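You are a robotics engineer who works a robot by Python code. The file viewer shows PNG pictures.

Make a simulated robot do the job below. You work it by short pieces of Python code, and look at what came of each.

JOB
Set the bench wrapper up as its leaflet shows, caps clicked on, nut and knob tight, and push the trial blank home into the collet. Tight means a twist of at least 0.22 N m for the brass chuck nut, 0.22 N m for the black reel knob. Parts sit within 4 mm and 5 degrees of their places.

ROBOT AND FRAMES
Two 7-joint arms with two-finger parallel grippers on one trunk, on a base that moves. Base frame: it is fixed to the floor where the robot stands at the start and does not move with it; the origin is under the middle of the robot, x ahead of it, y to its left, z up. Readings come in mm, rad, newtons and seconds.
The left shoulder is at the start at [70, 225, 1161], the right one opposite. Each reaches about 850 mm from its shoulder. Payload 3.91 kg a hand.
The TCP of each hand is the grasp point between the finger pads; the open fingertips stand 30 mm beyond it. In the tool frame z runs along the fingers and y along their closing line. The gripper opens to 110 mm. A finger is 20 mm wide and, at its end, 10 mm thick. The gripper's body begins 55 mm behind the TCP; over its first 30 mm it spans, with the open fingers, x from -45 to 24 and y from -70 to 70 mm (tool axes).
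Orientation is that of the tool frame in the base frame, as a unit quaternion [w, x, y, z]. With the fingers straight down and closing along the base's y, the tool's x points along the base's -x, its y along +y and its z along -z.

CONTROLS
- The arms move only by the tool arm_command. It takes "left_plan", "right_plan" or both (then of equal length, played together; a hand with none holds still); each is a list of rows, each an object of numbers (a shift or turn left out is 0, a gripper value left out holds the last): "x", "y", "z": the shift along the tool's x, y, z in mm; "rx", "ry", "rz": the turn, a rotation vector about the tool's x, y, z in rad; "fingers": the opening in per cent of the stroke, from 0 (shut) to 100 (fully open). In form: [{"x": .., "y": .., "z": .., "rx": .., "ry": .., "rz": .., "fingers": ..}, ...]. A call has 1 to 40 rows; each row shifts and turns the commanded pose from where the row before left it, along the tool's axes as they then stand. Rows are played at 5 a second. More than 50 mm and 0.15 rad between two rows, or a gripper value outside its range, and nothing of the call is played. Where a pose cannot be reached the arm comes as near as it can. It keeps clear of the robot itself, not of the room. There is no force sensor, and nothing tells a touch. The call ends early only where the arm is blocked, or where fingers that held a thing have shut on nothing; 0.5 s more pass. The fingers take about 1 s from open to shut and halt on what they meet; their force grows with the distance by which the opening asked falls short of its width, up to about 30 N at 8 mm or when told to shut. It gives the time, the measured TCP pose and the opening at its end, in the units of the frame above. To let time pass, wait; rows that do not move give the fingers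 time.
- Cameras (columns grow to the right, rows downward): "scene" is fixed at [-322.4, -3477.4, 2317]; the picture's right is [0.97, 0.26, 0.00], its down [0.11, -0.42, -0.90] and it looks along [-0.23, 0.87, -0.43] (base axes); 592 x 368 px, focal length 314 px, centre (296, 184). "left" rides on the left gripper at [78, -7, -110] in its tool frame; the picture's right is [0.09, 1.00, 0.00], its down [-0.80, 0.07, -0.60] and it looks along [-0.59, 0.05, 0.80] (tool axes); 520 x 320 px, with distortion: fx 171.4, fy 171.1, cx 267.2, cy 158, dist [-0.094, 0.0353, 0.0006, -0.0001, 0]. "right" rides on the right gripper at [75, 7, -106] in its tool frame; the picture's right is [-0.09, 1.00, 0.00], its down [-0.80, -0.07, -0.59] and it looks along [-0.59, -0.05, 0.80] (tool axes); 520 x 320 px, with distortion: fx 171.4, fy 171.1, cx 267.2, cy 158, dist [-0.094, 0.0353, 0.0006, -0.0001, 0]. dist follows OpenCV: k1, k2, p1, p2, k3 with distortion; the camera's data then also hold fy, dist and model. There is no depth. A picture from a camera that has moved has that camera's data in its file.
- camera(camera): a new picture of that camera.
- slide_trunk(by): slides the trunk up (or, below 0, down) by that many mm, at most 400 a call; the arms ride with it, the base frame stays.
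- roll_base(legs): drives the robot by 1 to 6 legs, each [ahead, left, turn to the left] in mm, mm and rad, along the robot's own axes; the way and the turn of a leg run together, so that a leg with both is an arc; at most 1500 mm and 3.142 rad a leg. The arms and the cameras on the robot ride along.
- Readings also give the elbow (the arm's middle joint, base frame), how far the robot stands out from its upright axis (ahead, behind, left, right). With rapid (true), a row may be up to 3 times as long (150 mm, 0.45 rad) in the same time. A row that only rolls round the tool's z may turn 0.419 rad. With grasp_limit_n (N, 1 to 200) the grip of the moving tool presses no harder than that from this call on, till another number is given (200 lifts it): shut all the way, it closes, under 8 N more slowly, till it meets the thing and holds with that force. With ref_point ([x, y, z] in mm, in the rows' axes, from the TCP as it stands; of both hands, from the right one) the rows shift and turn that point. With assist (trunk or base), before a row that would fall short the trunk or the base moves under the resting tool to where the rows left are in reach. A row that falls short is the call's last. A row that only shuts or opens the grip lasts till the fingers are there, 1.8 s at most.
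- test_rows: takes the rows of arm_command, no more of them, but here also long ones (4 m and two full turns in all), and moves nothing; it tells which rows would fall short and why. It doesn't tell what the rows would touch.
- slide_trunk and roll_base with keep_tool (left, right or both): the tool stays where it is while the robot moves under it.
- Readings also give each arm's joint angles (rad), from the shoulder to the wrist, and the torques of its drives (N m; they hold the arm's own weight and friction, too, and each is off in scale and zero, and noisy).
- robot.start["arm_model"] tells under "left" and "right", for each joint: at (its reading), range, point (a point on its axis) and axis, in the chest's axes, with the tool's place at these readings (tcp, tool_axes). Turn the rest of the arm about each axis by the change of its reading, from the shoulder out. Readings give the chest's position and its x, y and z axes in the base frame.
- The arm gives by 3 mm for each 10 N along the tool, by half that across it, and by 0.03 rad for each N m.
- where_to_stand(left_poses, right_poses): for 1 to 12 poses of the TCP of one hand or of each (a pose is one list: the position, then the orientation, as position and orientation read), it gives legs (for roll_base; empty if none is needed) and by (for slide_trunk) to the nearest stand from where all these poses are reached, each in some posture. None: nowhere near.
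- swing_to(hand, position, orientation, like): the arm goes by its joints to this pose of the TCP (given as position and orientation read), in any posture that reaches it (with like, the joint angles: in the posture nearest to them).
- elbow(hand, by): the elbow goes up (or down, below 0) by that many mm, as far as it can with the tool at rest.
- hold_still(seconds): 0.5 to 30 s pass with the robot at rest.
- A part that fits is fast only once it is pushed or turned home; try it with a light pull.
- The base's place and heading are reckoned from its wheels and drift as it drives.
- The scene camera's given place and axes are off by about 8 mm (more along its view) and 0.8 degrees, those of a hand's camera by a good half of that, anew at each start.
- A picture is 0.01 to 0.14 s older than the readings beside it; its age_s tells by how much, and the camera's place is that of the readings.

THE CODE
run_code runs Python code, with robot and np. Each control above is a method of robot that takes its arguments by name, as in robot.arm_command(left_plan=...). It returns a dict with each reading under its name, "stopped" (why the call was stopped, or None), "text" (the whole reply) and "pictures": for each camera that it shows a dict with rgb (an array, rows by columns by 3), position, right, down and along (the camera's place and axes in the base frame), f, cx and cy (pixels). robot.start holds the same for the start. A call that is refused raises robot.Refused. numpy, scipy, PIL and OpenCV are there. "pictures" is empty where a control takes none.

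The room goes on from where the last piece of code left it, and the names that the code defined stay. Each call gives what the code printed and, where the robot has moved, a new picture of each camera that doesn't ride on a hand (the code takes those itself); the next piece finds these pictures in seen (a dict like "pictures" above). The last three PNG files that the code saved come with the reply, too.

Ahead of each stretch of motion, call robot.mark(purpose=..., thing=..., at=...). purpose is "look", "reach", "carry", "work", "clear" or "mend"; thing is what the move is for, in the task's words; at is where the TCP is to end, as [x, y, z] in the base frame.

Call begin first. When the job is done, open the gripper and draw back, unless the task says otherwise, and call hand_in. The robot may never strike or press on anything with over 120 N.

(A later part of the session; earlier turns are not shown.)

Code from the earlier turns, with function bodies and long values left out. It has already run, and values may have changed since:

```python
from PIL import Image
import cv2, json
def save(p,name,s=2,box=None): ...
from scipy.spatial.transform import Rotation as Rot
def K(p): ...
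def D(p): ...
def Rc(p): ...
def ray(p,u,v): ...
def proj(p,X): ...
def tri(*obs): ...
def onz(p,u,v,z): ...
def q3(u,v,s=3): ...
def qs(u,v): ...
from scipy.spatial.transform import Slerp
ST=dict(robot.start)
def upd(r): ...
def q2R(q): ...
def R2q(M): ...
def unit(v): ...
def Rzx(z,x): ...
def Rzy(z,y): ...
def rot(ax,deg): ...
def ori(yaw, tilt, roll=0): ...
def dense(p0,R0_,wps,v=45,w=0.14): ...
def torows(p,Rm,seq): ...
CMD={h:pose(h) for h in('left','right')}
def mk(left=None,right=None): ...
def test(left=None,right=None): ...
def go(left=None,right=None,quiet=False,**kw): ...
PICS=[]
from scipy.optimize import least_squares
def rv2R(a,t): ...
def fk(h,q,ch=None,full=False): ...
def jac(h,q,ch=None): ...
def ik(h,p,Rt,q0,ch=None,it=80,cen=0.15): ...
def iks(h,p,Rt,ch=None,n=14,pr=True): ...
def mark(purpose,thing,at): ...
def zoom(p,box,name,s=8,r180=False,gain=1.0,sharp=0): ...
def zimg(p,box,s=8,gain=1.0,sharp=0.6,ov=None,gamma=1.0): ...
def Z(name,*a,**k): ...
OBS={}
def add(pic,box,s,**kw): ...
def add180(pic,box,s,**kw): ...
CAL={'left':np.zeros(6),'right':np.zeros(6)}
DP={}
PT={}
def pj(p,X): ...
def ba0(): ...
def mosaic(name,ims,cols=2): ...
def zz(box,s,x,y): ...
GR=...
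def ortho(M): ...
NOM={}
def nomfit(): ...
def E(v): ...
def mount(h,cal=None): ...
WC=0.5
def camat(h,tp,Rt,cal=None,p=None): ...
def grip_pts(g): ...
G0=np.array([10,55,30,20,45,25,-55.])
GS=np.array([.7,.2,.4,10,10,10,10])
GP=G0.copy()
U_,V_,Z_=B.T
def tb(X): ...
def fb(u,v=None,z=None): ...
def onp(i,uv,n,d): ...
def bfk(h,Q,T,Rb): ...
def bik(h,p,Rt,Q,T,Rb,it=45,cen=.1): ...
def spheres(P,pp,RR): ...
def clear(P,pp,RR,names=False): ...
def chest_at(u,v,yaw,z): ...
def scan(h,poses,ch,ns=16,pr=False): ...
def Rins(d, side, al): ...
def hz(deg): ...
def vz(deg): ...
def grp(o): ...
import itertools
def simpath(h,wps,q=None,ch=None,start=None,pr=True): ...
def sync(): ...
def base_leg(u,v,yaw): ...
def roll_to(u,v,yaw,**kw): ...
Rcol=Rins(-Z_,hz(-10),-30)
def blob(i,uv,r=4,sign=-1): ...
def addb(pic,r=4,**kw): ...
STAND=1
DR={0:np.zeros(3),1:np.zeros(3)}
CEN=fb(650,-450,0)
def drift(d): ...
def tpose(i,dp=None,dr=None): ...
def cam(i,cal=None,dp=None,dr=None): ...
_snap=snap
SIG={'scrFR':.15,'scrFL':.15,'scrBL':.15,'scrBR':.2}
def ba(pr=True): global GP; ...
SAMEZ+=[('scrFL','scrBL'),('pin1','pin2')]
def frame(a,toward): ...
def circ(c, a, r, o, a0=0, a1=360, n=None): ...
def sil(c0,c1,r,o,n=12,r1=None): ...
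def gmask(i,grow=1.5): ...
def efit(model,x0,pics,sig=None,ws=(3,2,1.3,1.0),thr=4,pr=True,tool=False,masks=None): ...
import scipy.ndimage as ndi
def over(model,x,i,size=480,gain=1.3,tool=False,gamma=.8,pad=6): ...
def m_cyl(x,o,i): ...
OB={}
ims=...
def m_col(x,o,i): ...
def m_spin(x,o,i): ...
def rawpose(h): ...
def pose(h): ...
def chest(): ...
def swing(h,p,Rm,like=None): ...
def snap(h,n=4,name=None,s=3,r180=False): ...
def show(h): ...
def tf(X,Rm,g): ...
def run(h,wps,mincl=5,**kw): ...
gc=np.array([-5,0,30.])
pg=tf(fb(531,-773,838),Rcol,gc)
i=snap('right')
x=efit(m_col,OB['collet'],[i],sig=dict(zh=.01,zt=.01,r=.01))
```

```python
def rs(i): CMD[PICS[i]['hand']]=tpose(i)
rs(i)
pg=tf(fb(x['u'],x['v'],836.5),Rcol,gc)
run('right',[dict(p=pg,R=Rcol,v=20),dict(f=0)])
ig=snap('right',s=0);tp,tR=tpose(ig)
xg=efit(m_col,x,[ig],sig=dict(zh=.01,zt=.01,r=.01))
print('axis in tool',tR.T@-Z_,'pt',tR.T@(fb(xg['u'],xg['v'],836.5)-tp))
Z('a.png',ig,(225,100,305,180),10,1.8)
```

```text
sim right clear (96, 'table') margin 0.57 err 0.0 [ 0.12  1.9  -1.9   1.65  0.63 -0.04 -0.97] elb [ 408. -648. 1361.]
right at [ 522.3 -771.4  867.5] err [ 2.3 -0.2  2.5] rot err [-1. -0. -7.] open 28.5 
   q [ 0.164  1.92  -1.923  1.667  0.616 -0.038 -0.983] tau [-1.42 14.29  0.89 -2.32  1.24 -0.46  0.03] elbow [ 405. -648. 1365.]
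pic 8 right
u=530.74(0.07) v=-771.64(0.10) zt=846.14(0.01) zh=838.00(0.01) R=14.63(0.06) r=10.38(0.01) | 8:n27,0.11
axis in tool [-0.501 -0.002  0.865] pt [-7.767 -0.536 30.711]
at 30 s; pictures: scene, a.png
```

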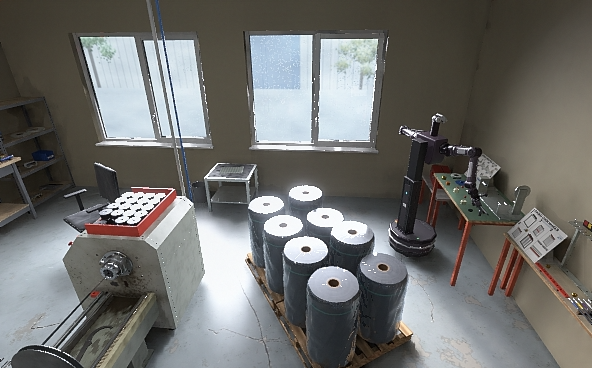

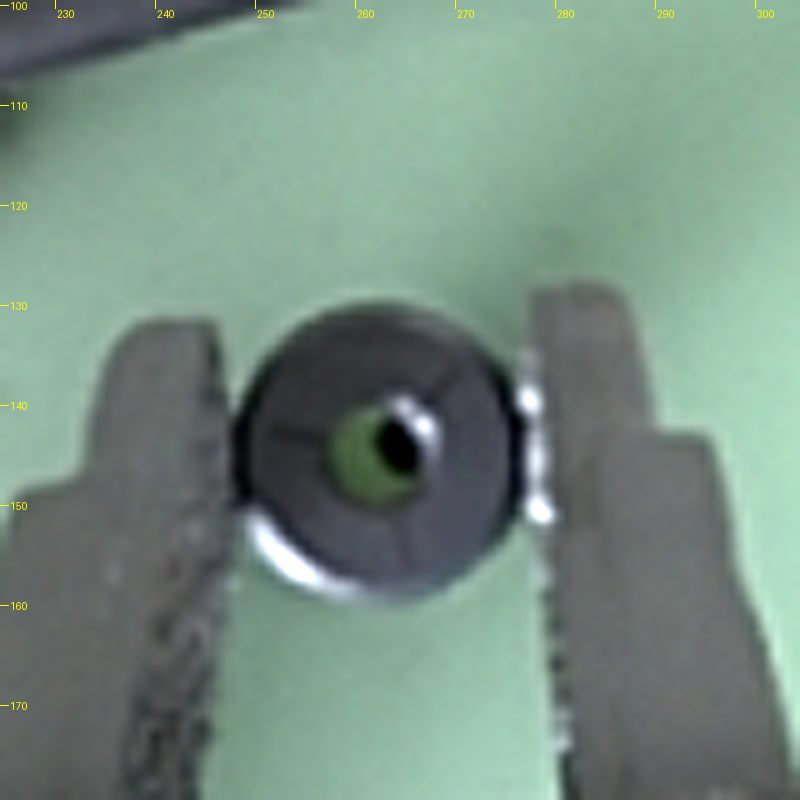

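```python
def rs(i,k=0.5):
    h=PICS[i]['hand'];tp,tR=tpose(i);p,Rm=CMD[h];CMD[h]=(p+k*(tp-p),Rot.from_rotvec(k*Rot.from_matrix(tR@Rm.T).as_rotvec()).as_matrix()@Rm)
rs(ig,.7)
from scipy.interpolate import BSpline
def curve(h,pts,R1,r0=0.15,r1=0.9,f=None,vmax=42,wmax=0.135,start=None,Rmid=None,fat=0.0):
    # flowing path: clamped spline on the control points, the turn spread over a part of it
    p0,R0_=start or CMD[h];P=np.array([p0]+list(pts),float);k=min(2,len(P)-1);t=np.r_[[0]*k,np.linspace(0,1,len(P)-k+1),[1]*k];X=BSpline(t,P,k)(np.linspace(0,1,600))
    s=np.r_[0,np.cumsum(np.linalg.norm(np.diff(X,axis=0),axis=1))];a=np.clip((s/s[-1]-r0)/(r1-r0),0,1);a=a*a*(3-2*a)
    Rs=Rot.from_matrix([R0_]+([Rmid] if Rmid is not None else [])+[R1]);an=np.r_[0,np.cumsum((Rs[1:]*Rs[:-1].inv()).magnitude()+1e-6)];sl=Slerp(an/an[-1],Rs)
    vv=np.minimum(vmax,14+0.55*np.minimum(s,s[-1]-s))[1:]
    c=np.r_[0,np.cumsum(np.maximum(np.diff(s)/vv,np.diff(a)*an[-1]/wmax))];n=int(np.ceil(c[-1]));idx=np.interp(np.linspace(0,c[-1],n+1)[1:],c,np.arange(600))
    out=[dict(p=np.array([np.interp(j,np.arange(600),X[:,d]) for d in range(3)]),R=sl(min(1,np.interp(j,np.arange(600),a))).as_matrix(),v=49,w=.149) for j in idx]
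    if f is not None: out[min(int(fat*n),n-1)]['f']=f
    return out
col_ax=tR.T@-Z_;col_tip=tR.T@(fb(xg['u'],xg['v'],797.5)-tp);print(col_ax,col_tip)
Rci=Rins(V_,vz(-25),-30)
pv=tf(fb(703,-385,929),Rci,col_tip)
mark('carry','collet',tf(fb(735.4,-325,913.7),Rci,col_tip))
p0=CMD['right'][0]
run('right',curve('right',[p0+[0,0,110],fb(600,-560,1010),pv],Rci,.12,.85))
iv=snap('right')
xs=efit(m_spin,OB['spin'],[iv],sig=dict(v=.3))
Z('a.png',iv,(215,70,315,180),9,1.5,ov=[(pj(cam(iv),k),'magenta') for k in m_spin(xs,cam(iv)['position'],iv)])
```

```text
[-0.501 -0.002  0.865] [-27.311  -0.628  64.461]
sim right clear (80, 'plate') margin 0.27 err 0.0 [ 0.85  1.52 -2.12  1.44  1.06  0.66  0.34] elb [ 442. -643. 1254.]
STOPPED: stopped in row 5 (right hand): the held thing left the tool; the commanded pose is now the measured one
time_s: 31.1
left_position: [334.2, 390.4, 1028.8]
left_orientation: [-0.135, 0.849, 0.433, 0.27]
left_opening: 109.8
left_joint angles: [2.042, 1.569, -2.147, 2.239, -1.115, -0.572, -0.672]
left_joint torques: [8.77, -4.54, 7.04, 2.17, 0.61, -0.41, -0.08]
left_elbow: [-41.7, 311.7, 1277.8]
right_position: [648.1, -620.0, 974.6]
right_orientation: [-0.088, 0.968, -0.053, 0.228]
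right_opening: 0.0
right_joint angles: [0.117, 2.29, -1.763, 1.922, 0.536, 0.243, -0.831]
right_joint torques: [-0.52, 12.48, 1.24, -2.13, 1.31, -0.31, 0.03]
right_elbow: [468.0, -534.7, 1465.3]
right joints allow a turn about the tool's z of: [4.363, -2.443]
trunk travel left (down, up): [-777.0, 163.0]
robot x, y, heading: [176.3, -177.5, 0.591]
stands out: [494.0, 265.0, 592.0, 695.0]
chest position: [175.3, -175.7, 1282.3]
chest axes: [[0.8293, 0.5588, -0.0018], [-0.5588, 0.8293, 0.0], [0.0015, 0.001, 1.0]]
stopped in row 5 (right hand): the held thing left the tool; the commanded pose is now the measured one
right at [ 542.4 -717.5  974.6] err [0. 0. 0.] rot err [0. 0. 0.] open 0.0 
   q [ 0.117  2.29  -1.763  1.922  0.536  0.243 -0.831] tau [-0.52 12.48  1.24 -2.13  1.31 -0.31  0.03] elbow [ 376. -603. 1465.]
Traceback (most recent call last):
  File "code30", line 21, in <module>
    run('right',curve('right',[p0+[0,0,110],fb(600,-560,1010),pv],Rci,.12,.85))
    ~~~^^^^^^^^^^^^^^^^^^^^^^^^^^^^^^^^^^^^^^^^^^^^^^^^^^^^^^^^^^^^^^^^^^^^^^^^
  File "code28", line 30, in run
    if r['stopped']: raise RuntimeError('stopped')
                     ^^^^^^^^^^^^^^^^^^^^^^^^^^^^^
RuntimeError: stopped
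at 31 s; pictures: scene
```

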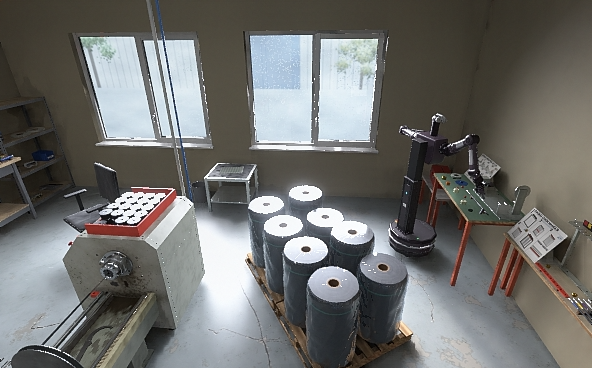

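```python
i=snap('right');save(seen['scene'],'s.png',8,(370,130,550,300))
```

```text
pic 9 right
at 31 s; pictures: r.png, s.png
```

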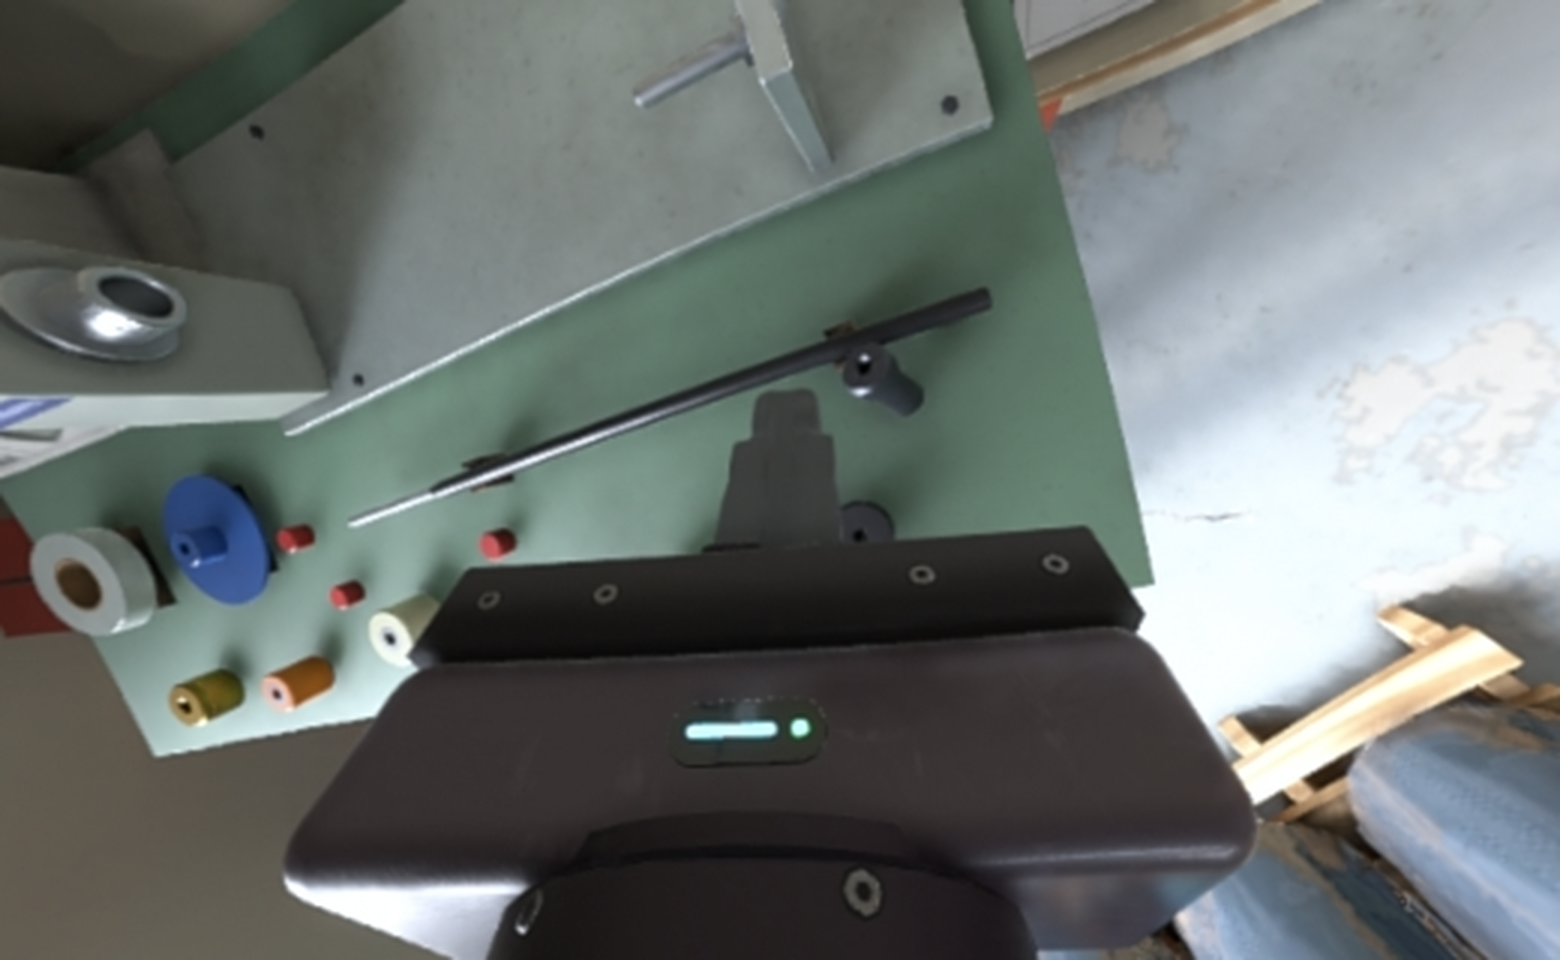

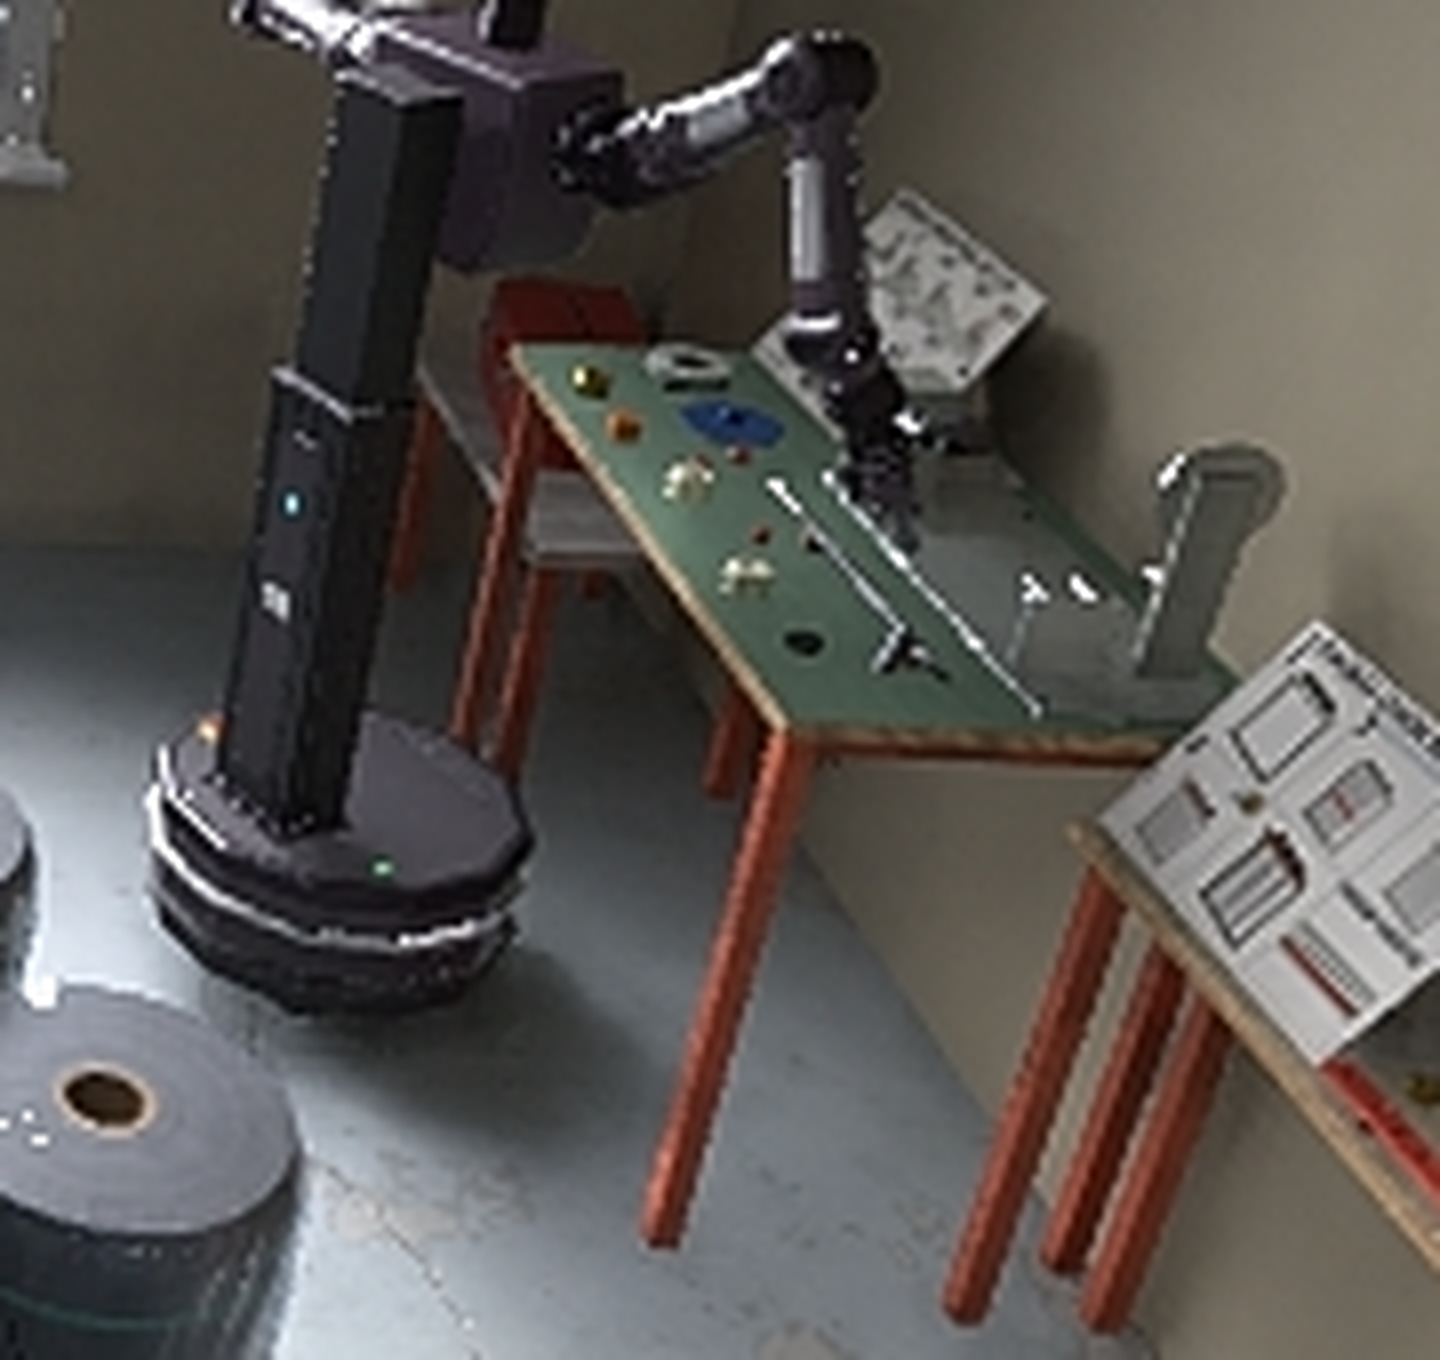

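```python
Z('a.png',9,(268,100,318,145),22,1.8,gamma=.8)
Z('b.png',9,(0,150,110,250),11,1.3,gamma=.8)
Z('c.png',9,(0,75,80,135),14,1.3,gamma=.8)
```

```text
at 31 s; pictures: a.png, b.png, c.png
```

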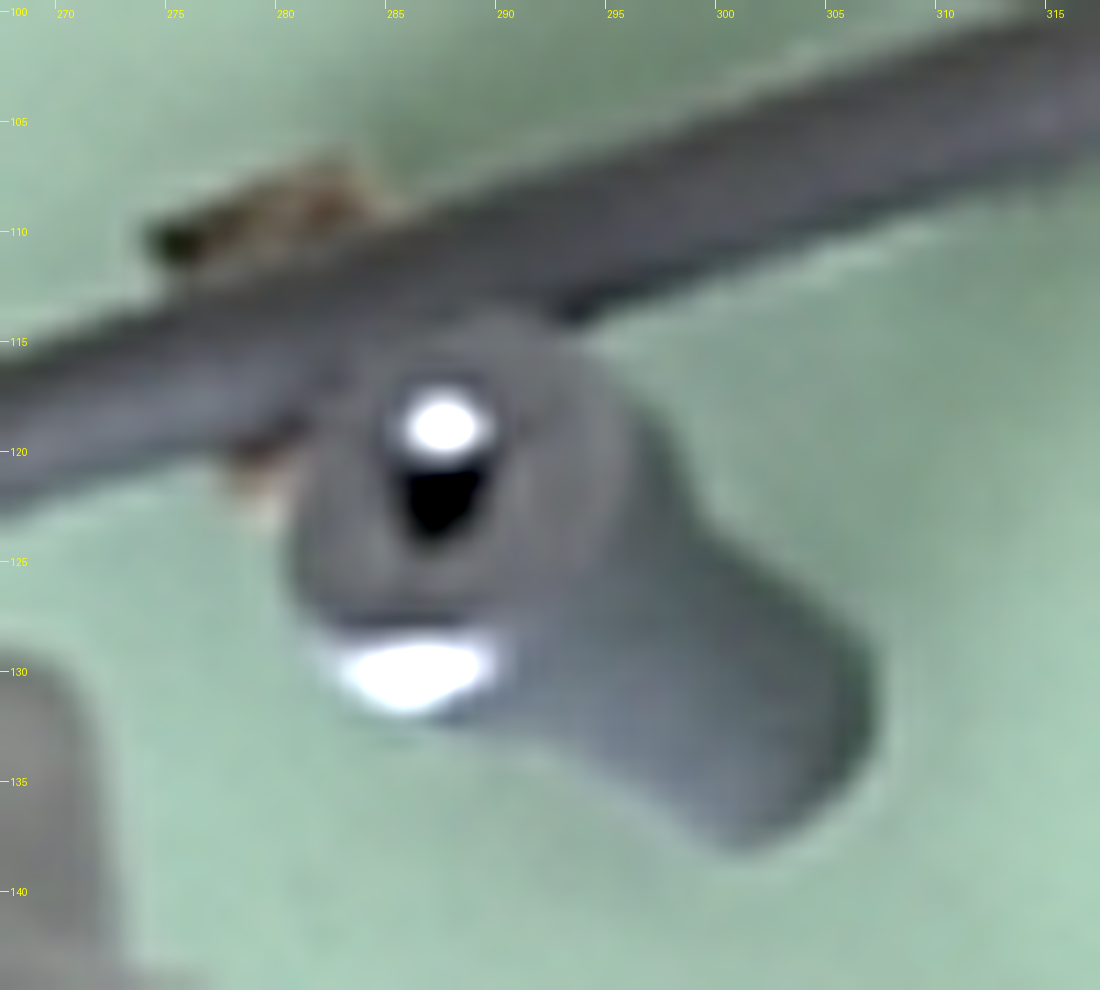

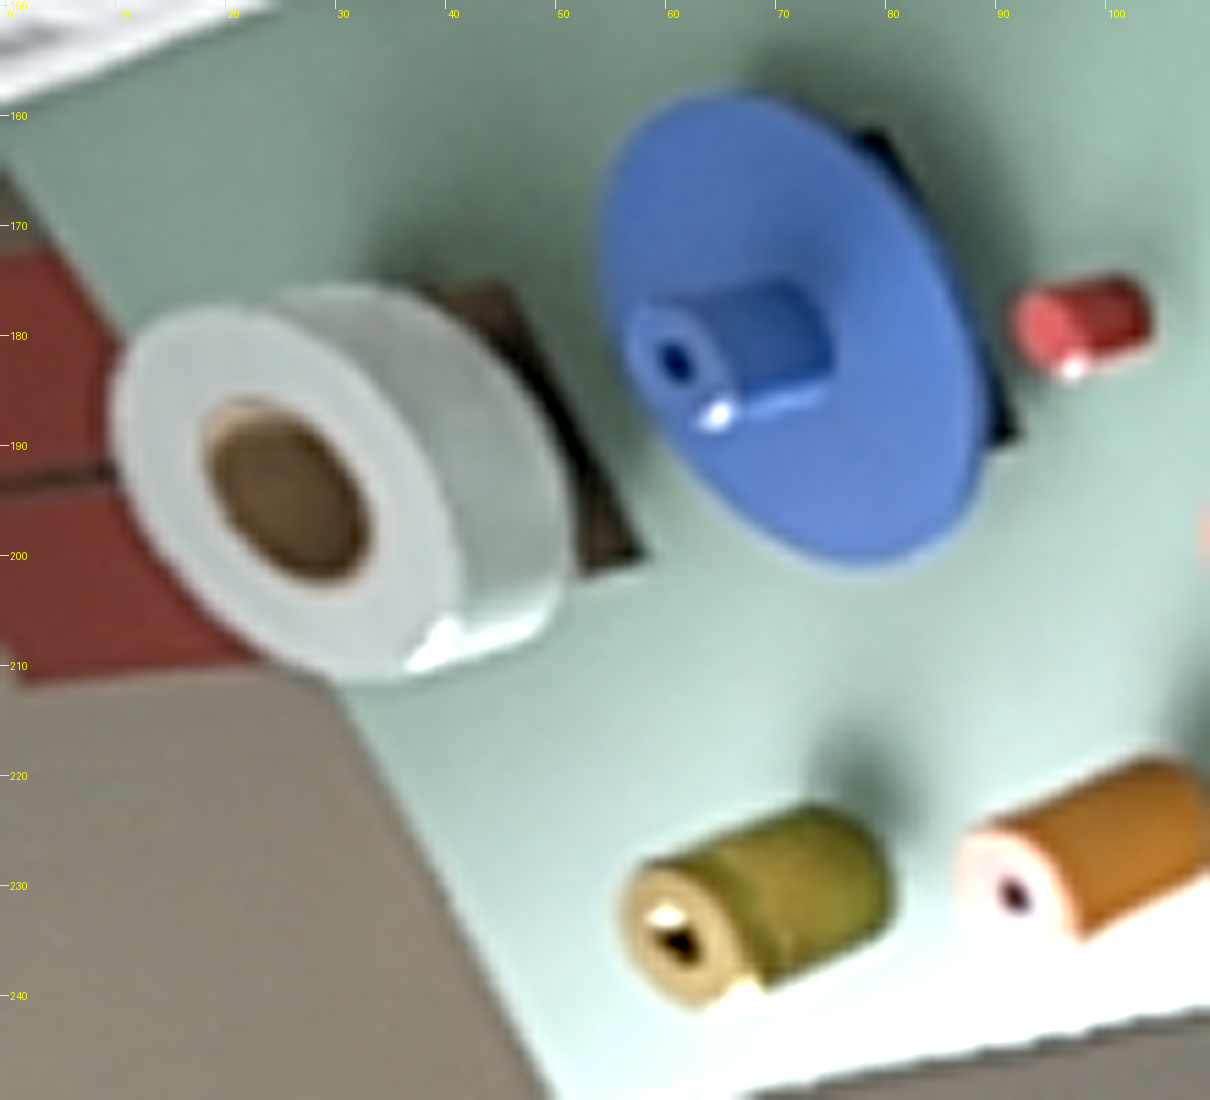

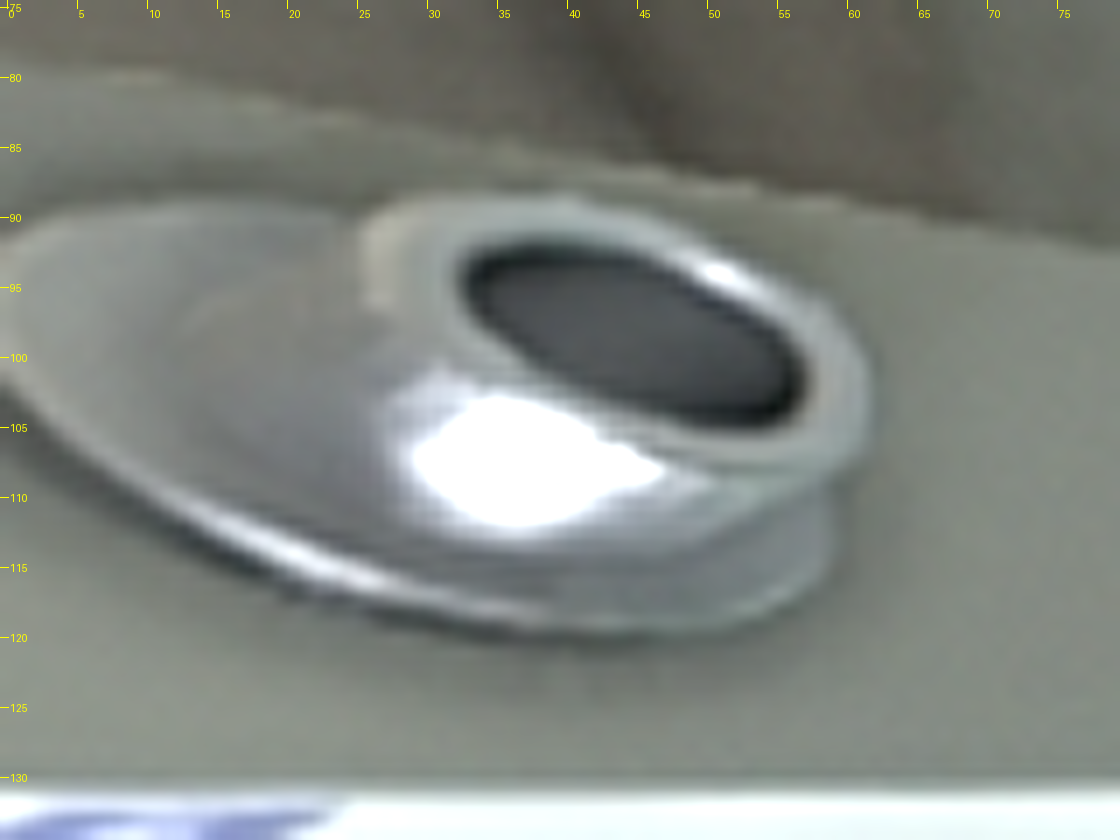

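```python
addb(9,scrFR=(950,104),scrFL=(358,380),scrBL=(256,131));addb(9,2.8,w2=(390,638),orange=(276,694));addb(9,2.6,blue=(184,548))
add(9,(0,0),3,cornFR=(991,122),cornFL=(288,433),pin1=(638,100),hs_bR=(329,390),rodtip=(350,523),tabR=(1154,582),tabL=(156,757))
addb(7,6,scrFR=(793,57));add(7,(0,0),3,cornFR=(843,80),rodend=(834,281))
ba()
ZT=797.5
def colpose(x):
    t,az=np.radians([x['tilt'],x['az']]);a=Z_*np.cos(t)+hz(x['az'])*np.sin(t);return fb(x['u'],x['v'],x['z0']+(x['r']-.7)*np.sin(t)),a
def m_col2(x,o,i):
    b,a=colpose(x)
    return [circ(b+a*(x['L']-1),a,x['R']-.5,o,90,270),circ(b+a*.7,a,x['r'],o,-75,75)]+sil(b+2*a,b+a*20,x['r'],o)+sil(b+a*(x['L']-x['h']),b+a*(x['L']-2),x['R'],o,5)+[circ(b+a*(x['L']-x['h']),a,x['R'],o,s*55,s*85,6) for s in(1,-1)]
pb=tb(onp(9,(301.5,131.5),Z_,803));pt_=tb(onp(9,(287.7,121),Z_,843));d=pt_-pb;print(pb,pt_,np.linalg.norm(d))
xc=efit(m_col2,dict(u=pb[0],v=pb[1],z0=ZT,tilt=np.degrees(np.arccos(unit(d)[2])),az=np.degrees(np.arctan2(d[1],d[0])),L=50,h=10,R=14.3,r=10.5),[9],sig=dict(z0=.2,L=1,R=.3,r=.5),ws=(2,1.3,1))
def m_rod(x,o,i):
    a=fb(x['u0'],-400,x['z0']);b=fb(x['u1'],-795,x['z1']);return sil(a,b,x['r'],o,50)
OB['rod']=efit(m_rod,dict(u0=584,z0=831,u1=584,z1=831,r=6),[0,1,5,6,7]);efit(m_rod,OB['rod'],[9],sig=dict(z0=.1,z1=.1))
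print('rest',[tb(onp(7,q3(*uv),Z_,z)).round() for uv,z in(((636,311),836),((664,300),836),((645,352),836),((676,343),836),((693,355),797.5),((668,364),797.5))])
mosaic('a.png',[over(m_col2,xc,9,700,gain=1.8),zimg(7,(205,90,240,125),20,1.8),zimg(1,(217,147,252,182),20,1.8),zimg(0,(90,120,125,155),20,1.8)])
```

```text
0 rms 0.24 [ 0.2  0.3  0.2  1.  -0.9 -1.3] {'w2': [0.4, 1.0]}
1 rms 0.24 [ 0.5 -0.1  0.1 -0.9 -1.9 -1. ] {'hs_tL': [0.7, -0.7], 'lab_bL': [-1.0, 0.0]}
3 rms 0.07 [-0.7  0.  -0.4  0.2  1.3 -0.3] {}
4 rms 0.22 [ 0.2  0.1 -0.6  0.4  0.7  0. ] {'cornFR': [0.2, -0.6], 'hs_tLB': [-0.1, -0.6]}
5 rms 0.17 [-0.3 -0.3  0.1 -0.3  1.1  0.9] {}
6 rms 0.17 [-0.2 -0.4  0.6 -0.1 -1.1  1.1] {}
7 rms 0.18 [-0.1  0.6 -0.1  0.5  0.4  0.7] {}
9 rms 0.20 [ 0.3 -0.2  0.1  0.3 -1.2 -2.2] {'cornFR': [0.5, -0.6]}
{'left': array([-5.269,  1.942,  8.983,  2.537, -5.6  , -6.893]), 'right': array([  4.723,   0.441, -14.403,   7.861,  -3.677,   7.106])} [  9.424  55.261  29.691  22.705  45.741  25.069 -63.13 ] {0: array([0., 0., 0.]), 1: array([ 0.871, -0.484,  5.136])}
[0.219 0.383 0.628 1.796 1.388 1.106 0.199 0.358 0.669 1.219 0.983 1.044]
scrFR [ 691.1 -811.3  809.8]; cornFR [ 676.6 -830.1  806. ]; pin1 [ 706.7 -677.9  898.5]; pin2 [ 759.2 -678.4  898.5]; tailTF [ 689.6 -738.8  900. ]; tailfoot [ 687.7 -738.5  810.3]; scrFL [ 691.1 -342.8  809.9]; cornFL [ 677.5 -232.   805.9]; scrBL [ 885.1 -342.4  810. ]; hs_bR [ 692.7 -308.7  811.1]; hs_bL [ 691.9 -233.3  810.9]; hs_tL [ 693.7 -233.8  965.8]; hs_tRB [ 778.2 -309.2  967. ]; hs_tLB [ 777.5 -235.1  965.9]; cap1 [ 531.8 -419.2  807.6]; cap2 [ 525.8 -225.3  807.7]; cap3 [ 589.  -190.7  807.7]; knob [ 476.7 -697.5  816.4]; rodtip [ 583.6 -302.9  830. ]; rodend [ 583.2 -801.4  831.7]; w1 [ 460.7 -559.7  834.5]; w2 [ 483.1 -302.   834.5];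 tabR [ 403.  -856.1  796.8]; collet [ 530.2 -771.8  844.8]; orange [ 456.2 -126.8  833.8]; brass [463.3  21.6 828.4]; blue [610.  -91.7 832. ]; tabL [400.9 192.2 797.9]; [ 549.35  -745.492  803.   ] [ 571.823 -731.764  843.   ] 47.890685665366604
u=546.60(0.25) v=-746.75(0.22) z0=797.49(0.20) tilt=37.32(2.19) az=32.49(0.54) L=49.37(1.18) h=11.49(1.22) R=13.78(0.17) r=9.98(0.11) | 9:n81,0.12
u0=585.26(0.17) z0=827.36(0.60) u1=584.56(0.14) z1=827.64(0.51) r=5.94(0.04) | 0:n77,0.21 1:n92,0.19 5:n88,0.13 6:n91,0.20 7:n79,0.32
u0=589.82(0.24) z0=827.35(0.10) u1=584.84(0.17) z1=827.64(0.10) r=5.23(0.10) | 9:n65,0.30
rest [array([ 593., -719.,  836.]), array([ 594., -731.,  836.]), array([ 575., -718.,  836.]), array([ 575., -732.,  836.]), array([ 576., -729.,  798.]), array([ 575., -715.,  798.])]
at 31 s; pictures: a.png
```

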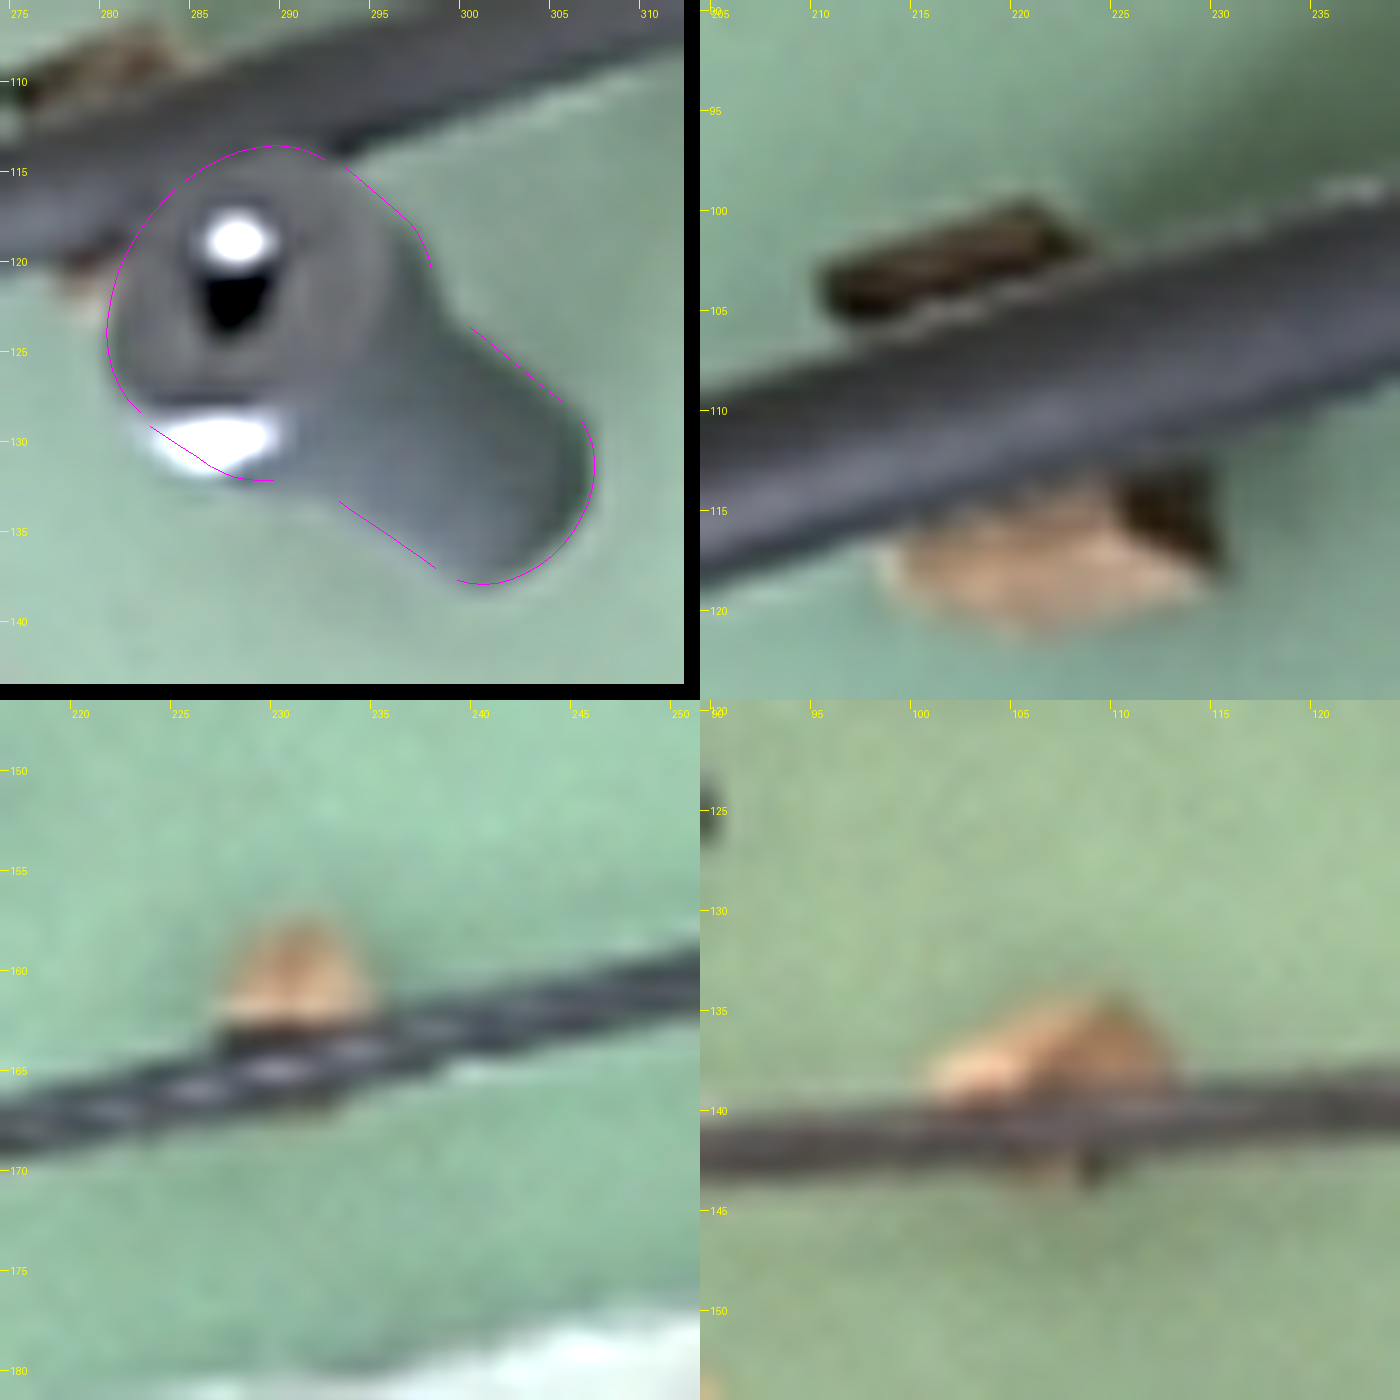

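```python
def T3(**kw):
    X,e=tri(*[(cam(int(k[1:])),*uv) for k,uv in kw.items()]);return tb(X).round(1),e.round(1)
print(T3(p1=(234.7,161.5),p7=(213.5,117.5),p9=(277.5,121)),T3(p1=(227.3,162.7),p7=(225.5,115),p0=(101,138.5)),T3(p7=(210.3,103.3),p9=(274.2,110.2),p1=(233.5,166.7)),T3(p7=(221,99.5),p9=(283,107),p1=(228,167.7)),sep='\n')
FP=lambda w:np.array([[x,s*(w/2+y),z] for s in(1,-1) for x in(-10,0,10) for z in np.arange(30,-30,-2.) for y in((0,5,10) if z>4 else (0,8,17))])
def colgrasp(xc,phi,al,x0,z0):
    b,a=colpose(xc);hc=b+a*44;c=unit(np.cross(Z_,a));n=np.cross(c,a);n=n if n[2]<0 else -n
    side=n*np.cos(np.radians(phi))-c*np.sin(np.radians(phi));Rg=Rins(-a,side,al);return tf(hc,Rg,[x0,0,z0]),Rg
def fclear(p,Rg,w=35):
    P=tb(p+FP(w)@Rg.T);d1=np.hypot(P[:,0]-584.6,P[:,2]-829).min()-6
    lo,hi=np.array([574,-733,797]),np.array([595,-716,830]);q=np.maximum(lo-P,P-hi);d2=(np.linalg.norm(np.maximum(q,0),axis=1)+np.minimum(q.max(1),0)).min()
    return d1,d2,P[:,2].min()-ZT
for al in(0,-15,-30,-45,-60,-75):
    for x0,z0 in((0,16),(3,16),(0,20),(3,20)):
        o=[(min(fclear(*colgrasp(xc,ph,al,x0,z0))),ph) for ph in range(0,60,3)];m=max(o);p_,R_=colgrasp(xc,m[1],al,x0,z0)
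        print(al,x0,z0,m[1],np.round(fclear(p_,R_),1),'cam',tb(p_+R_@mount('right')[0]).round())
```

```text
(array([ 580.3, -709.6,  814.6]), array([2.7, 0.6, 2.6]))
(array([ 575.4, -729.9,  825.2]), array([1.6, 1. , 0.6]))
(array([ 595.7, -714.5,  827. ]), array([0.4, 1. , 1.3]))
(array([ 594. , -731.4,  831.6]), array([1.4, 2.5, 3.9]))
0 0 16 24 [ 0.6  0.7 17.2] cam [ 709. -697.  902.]
0 3 16 24 [ 3.6  2.6 18.8] cam [ 706. -697.  903.]
0 0 20 24 [ 0.6  0.7 20.3] cam [ 711. -696.  905.]
0 3 20 24 [ 3.6  2.6 22. ] cam [ 708. -696.  907.]
-15 0 16 27 [-0.8 -0.3 17.2] cam [ 686. -695.  937.]
-15 3 16 27 [ 2.2  1.9 18.1] cam [ 683. -696.  938.]
-15 0 20 27 [-0.2 -0.3 20.8] cam [ 687. -694.  940.]
-15 3 20 27 [ 2.7  1.9 21.7] cam [ 685. -694.  941.]
-30 0 16 30 [-2.4 -2.5 18.4] cam [ 655. -693.  964.]
-30 3 16 30 [ 0.3  0.3 18.6] cam [ 652. -694.  964.]
-30 0 20 27 [-1.4 -1.1 22.7] cam [ 656. -692.  968.]
-30 3 20 27 [ 0.9  1.2 23. ] cam [ 653. -693.  968.]
-45 0 16 33 [-1.9 -2.6 16.6] cam [ 618. -691.  982.]
-45 3 16 30 [-1.9 -2.3 16.7] cam [ 615. -693.  982.]
-45 0 20 27 [ 0.3  0.1 21.8] cam [ 618. -694.  986.]
-45 3 20 24 [-0.2 -0.  22.1] cam [ 616. -696.  986.]
-60 0 16 24 [-1.3  1.5 17.4] cam [ 581. -703.  992.]
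-60 3 16 30 [-0.5 -1.  14.8] cam [ 576. -696.  990.]
-60 0 20 21 [ 1.   2.6 21.7] cam [ 580. -706.  997.]
-60 3 20 24 [ 1.6  1.  19.7] cam [ 576. -703.  995.]
-75 0 16 21 [-3.1  0.3 17.9] cam [ 543. -717.  993.]
-75 3 16 27 [-1.7  0.6 14.7] cam [ 537. -708.  989.]
-75 0 20 21 [ 0.9  2.9 20.9] cam [ 540. -717.  996.]
-75 3 20 24 [ 1.8  2.1 18.3] cam [ 536. -713.  993.]
at 31 s; pictures: none, as the robot has not moved
```

```python
pg,Rg=colgrasp(xc,27,-22,3,18)
mark('mend','collet',pg)
run('right',[dict(p=pg-Rg[:,2]*40,R=Rg,f=37,v=30)])
i=snap('right')
def m_col3(x,o,i):
    if i==9: return m_col2(x,o,i)
    b,a=colpose(x);return [circ(b+a*(x['L']-1),a,x['R'],o),circ(b+a*x['L'],a,x['ri'],o)]
xc['ri']=5.2
xc2=efit(m_col3,xc,[9,i],sig=dict(z0=.5,L=1,R=.5,r=.5,ri=.5),ws=(2,1.3,1))
mosaic('a.png',[over(m_col3,xc2,k,700,gain=1.8,pad=14) for k in(9,i)])
```

```text
sim right clear (78, 'tail') margin 0.29 err 0.0 [-0.57  2.11 -0.74  1.68 -0.52  0.22 -1.04] elb [ 491. -579. 1396.]
right at [ 575.2 -714.   893.3] err [-0.2  1.3  0.1] rot err [ 8.  1. -1.] open 37.1 
   q [-0.593  2.152 -0.768  1.71  -0.454  0.225 -1.009] tau [ 5.19 11.    1.04 -1.77 -1.   -0.38  0.07] elbow [ 500. -574. 1402.]
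pic 10 right
u=546.95(0.16) v=-746.92(0.14) z0=800.43(0.54) tilt=35.16(0.39) az=33.86(0.31) L=49.52(0.44) h=11.16(1.03) R=13.91(0.17) r=9.85(0.10) ri=5.11(0.12) | 9:n78,0.10 10:n64,0.22
at 33 s; pictures: scene, r.png, a.png
```

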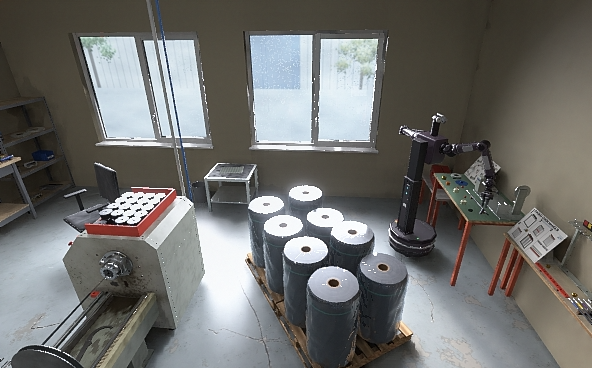

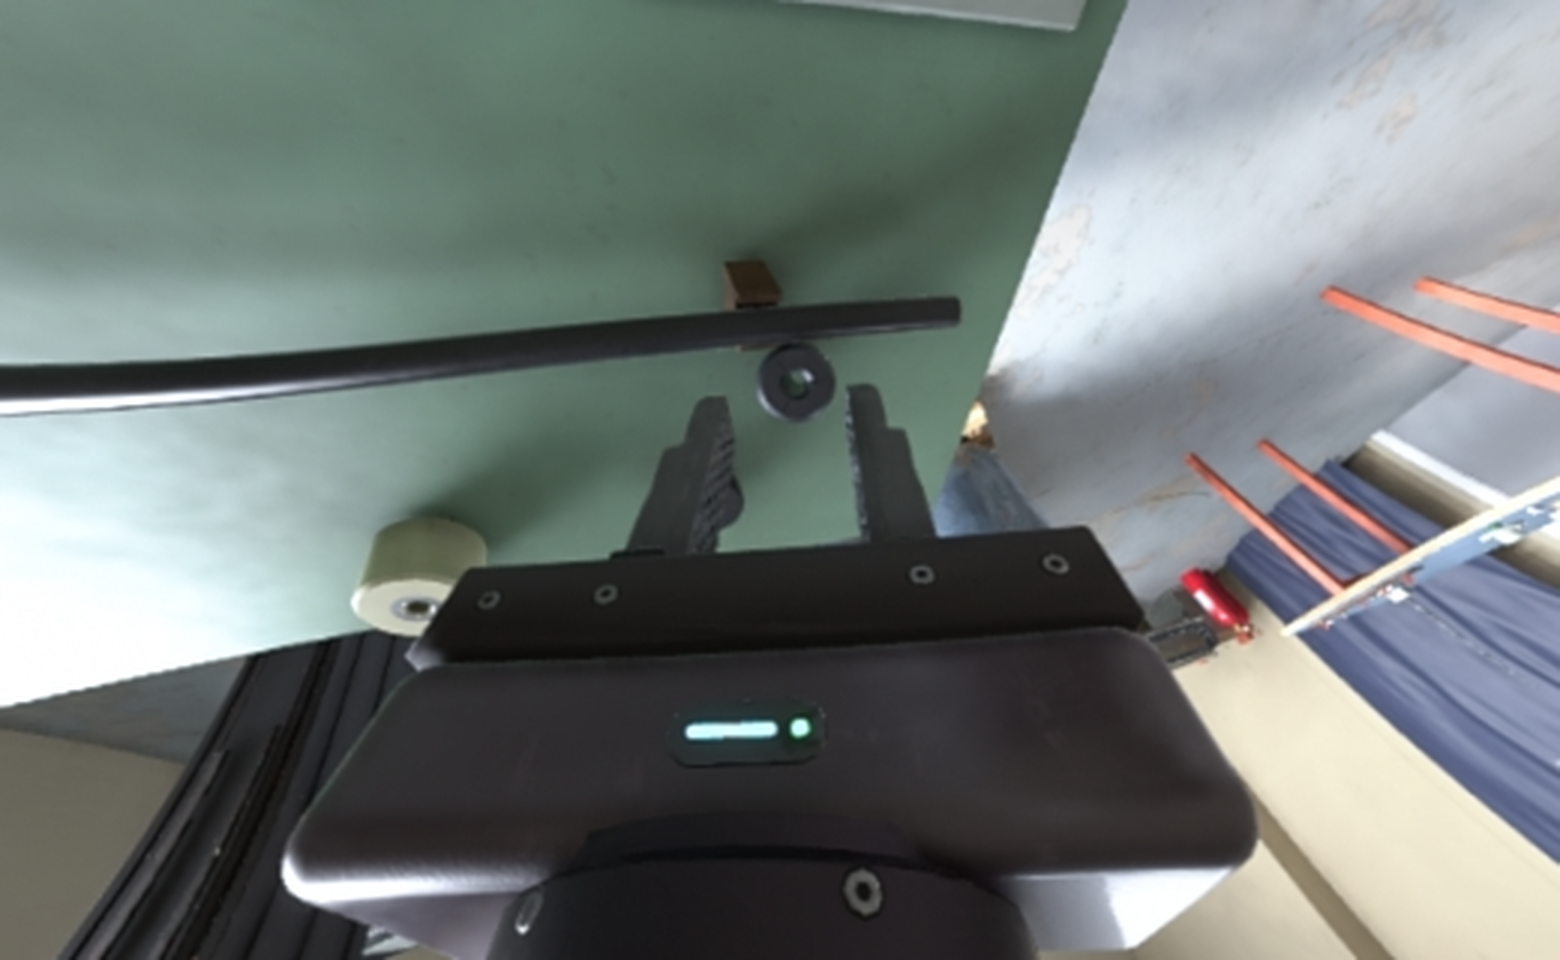

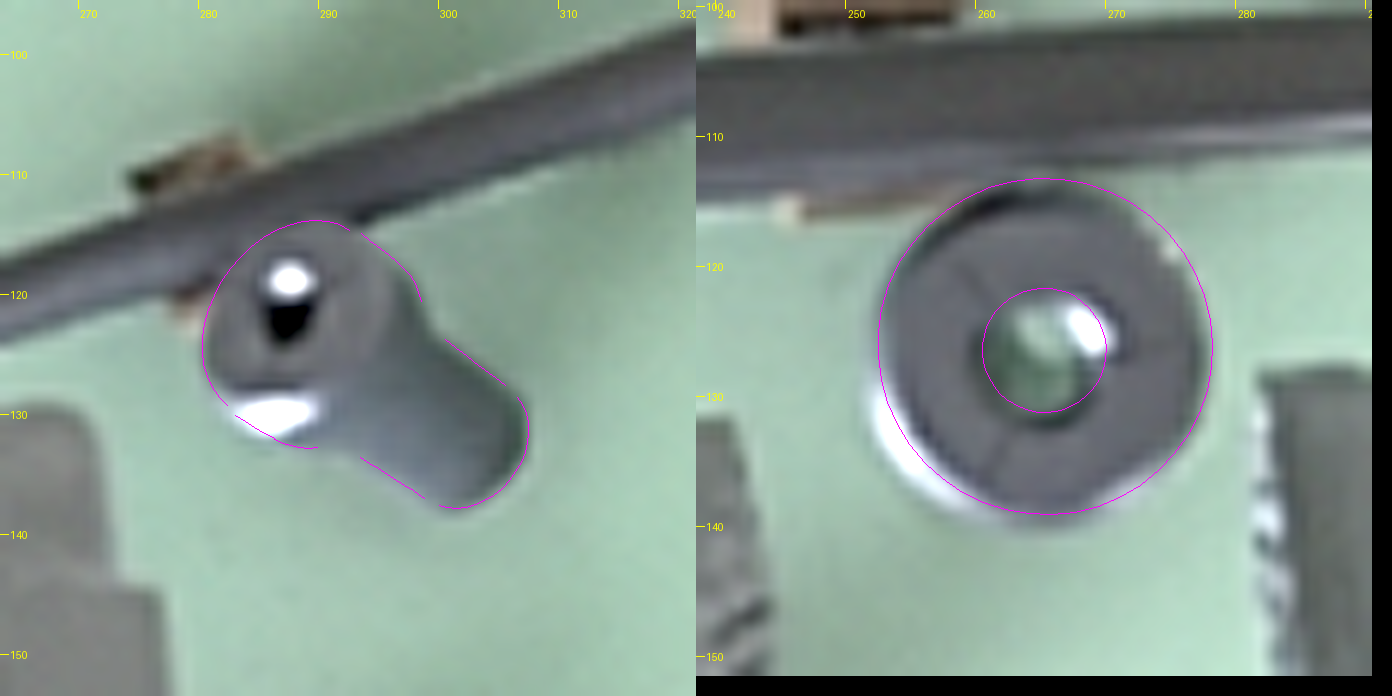

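```python
rs(i,.4)
pg,Rg=colgrasp(xc2,27,-22,3,16);print(fclear(pg,Rg,37))
run('right',[dict(p=pg,R=Rg,v=14),dict(f=0),dict()])
ig=snap('right',s=0)
Z('a.png',ig,(225,90,305,170),12,1.8,gamma=.8,ov=[(pj(cam(ig),k),'magenta') for k in m_col3(xc2,cam(ig)['position'],ig)])
```

```text
(np.float64(2.2922177859436115), np.float64(3.401143995477167), np.float64(22.2360729765968))
sim right clear (51, 'tail') margin 0.47 err 0.0 [-0.58  1.99 -0.75  1.62 -0.48  0.15 -1.12] elb [ 486. -601. 1368.]
right at [ 567.7 -729.4  857.4] err [ 0.7 -0.7  0. ] rot err [-5.  2.  1.] open 28.6 
   q [-0.654  2.044 -0.745  1.641 -0.405  0.157 -1.065] tau [ 4.67 10.56  1.43 -1.9  -0.81 -0.18  0.01] elbow [ 495. -588. 1374.]
pic 11 right
at 36 s; pictures: scene, a.png
```

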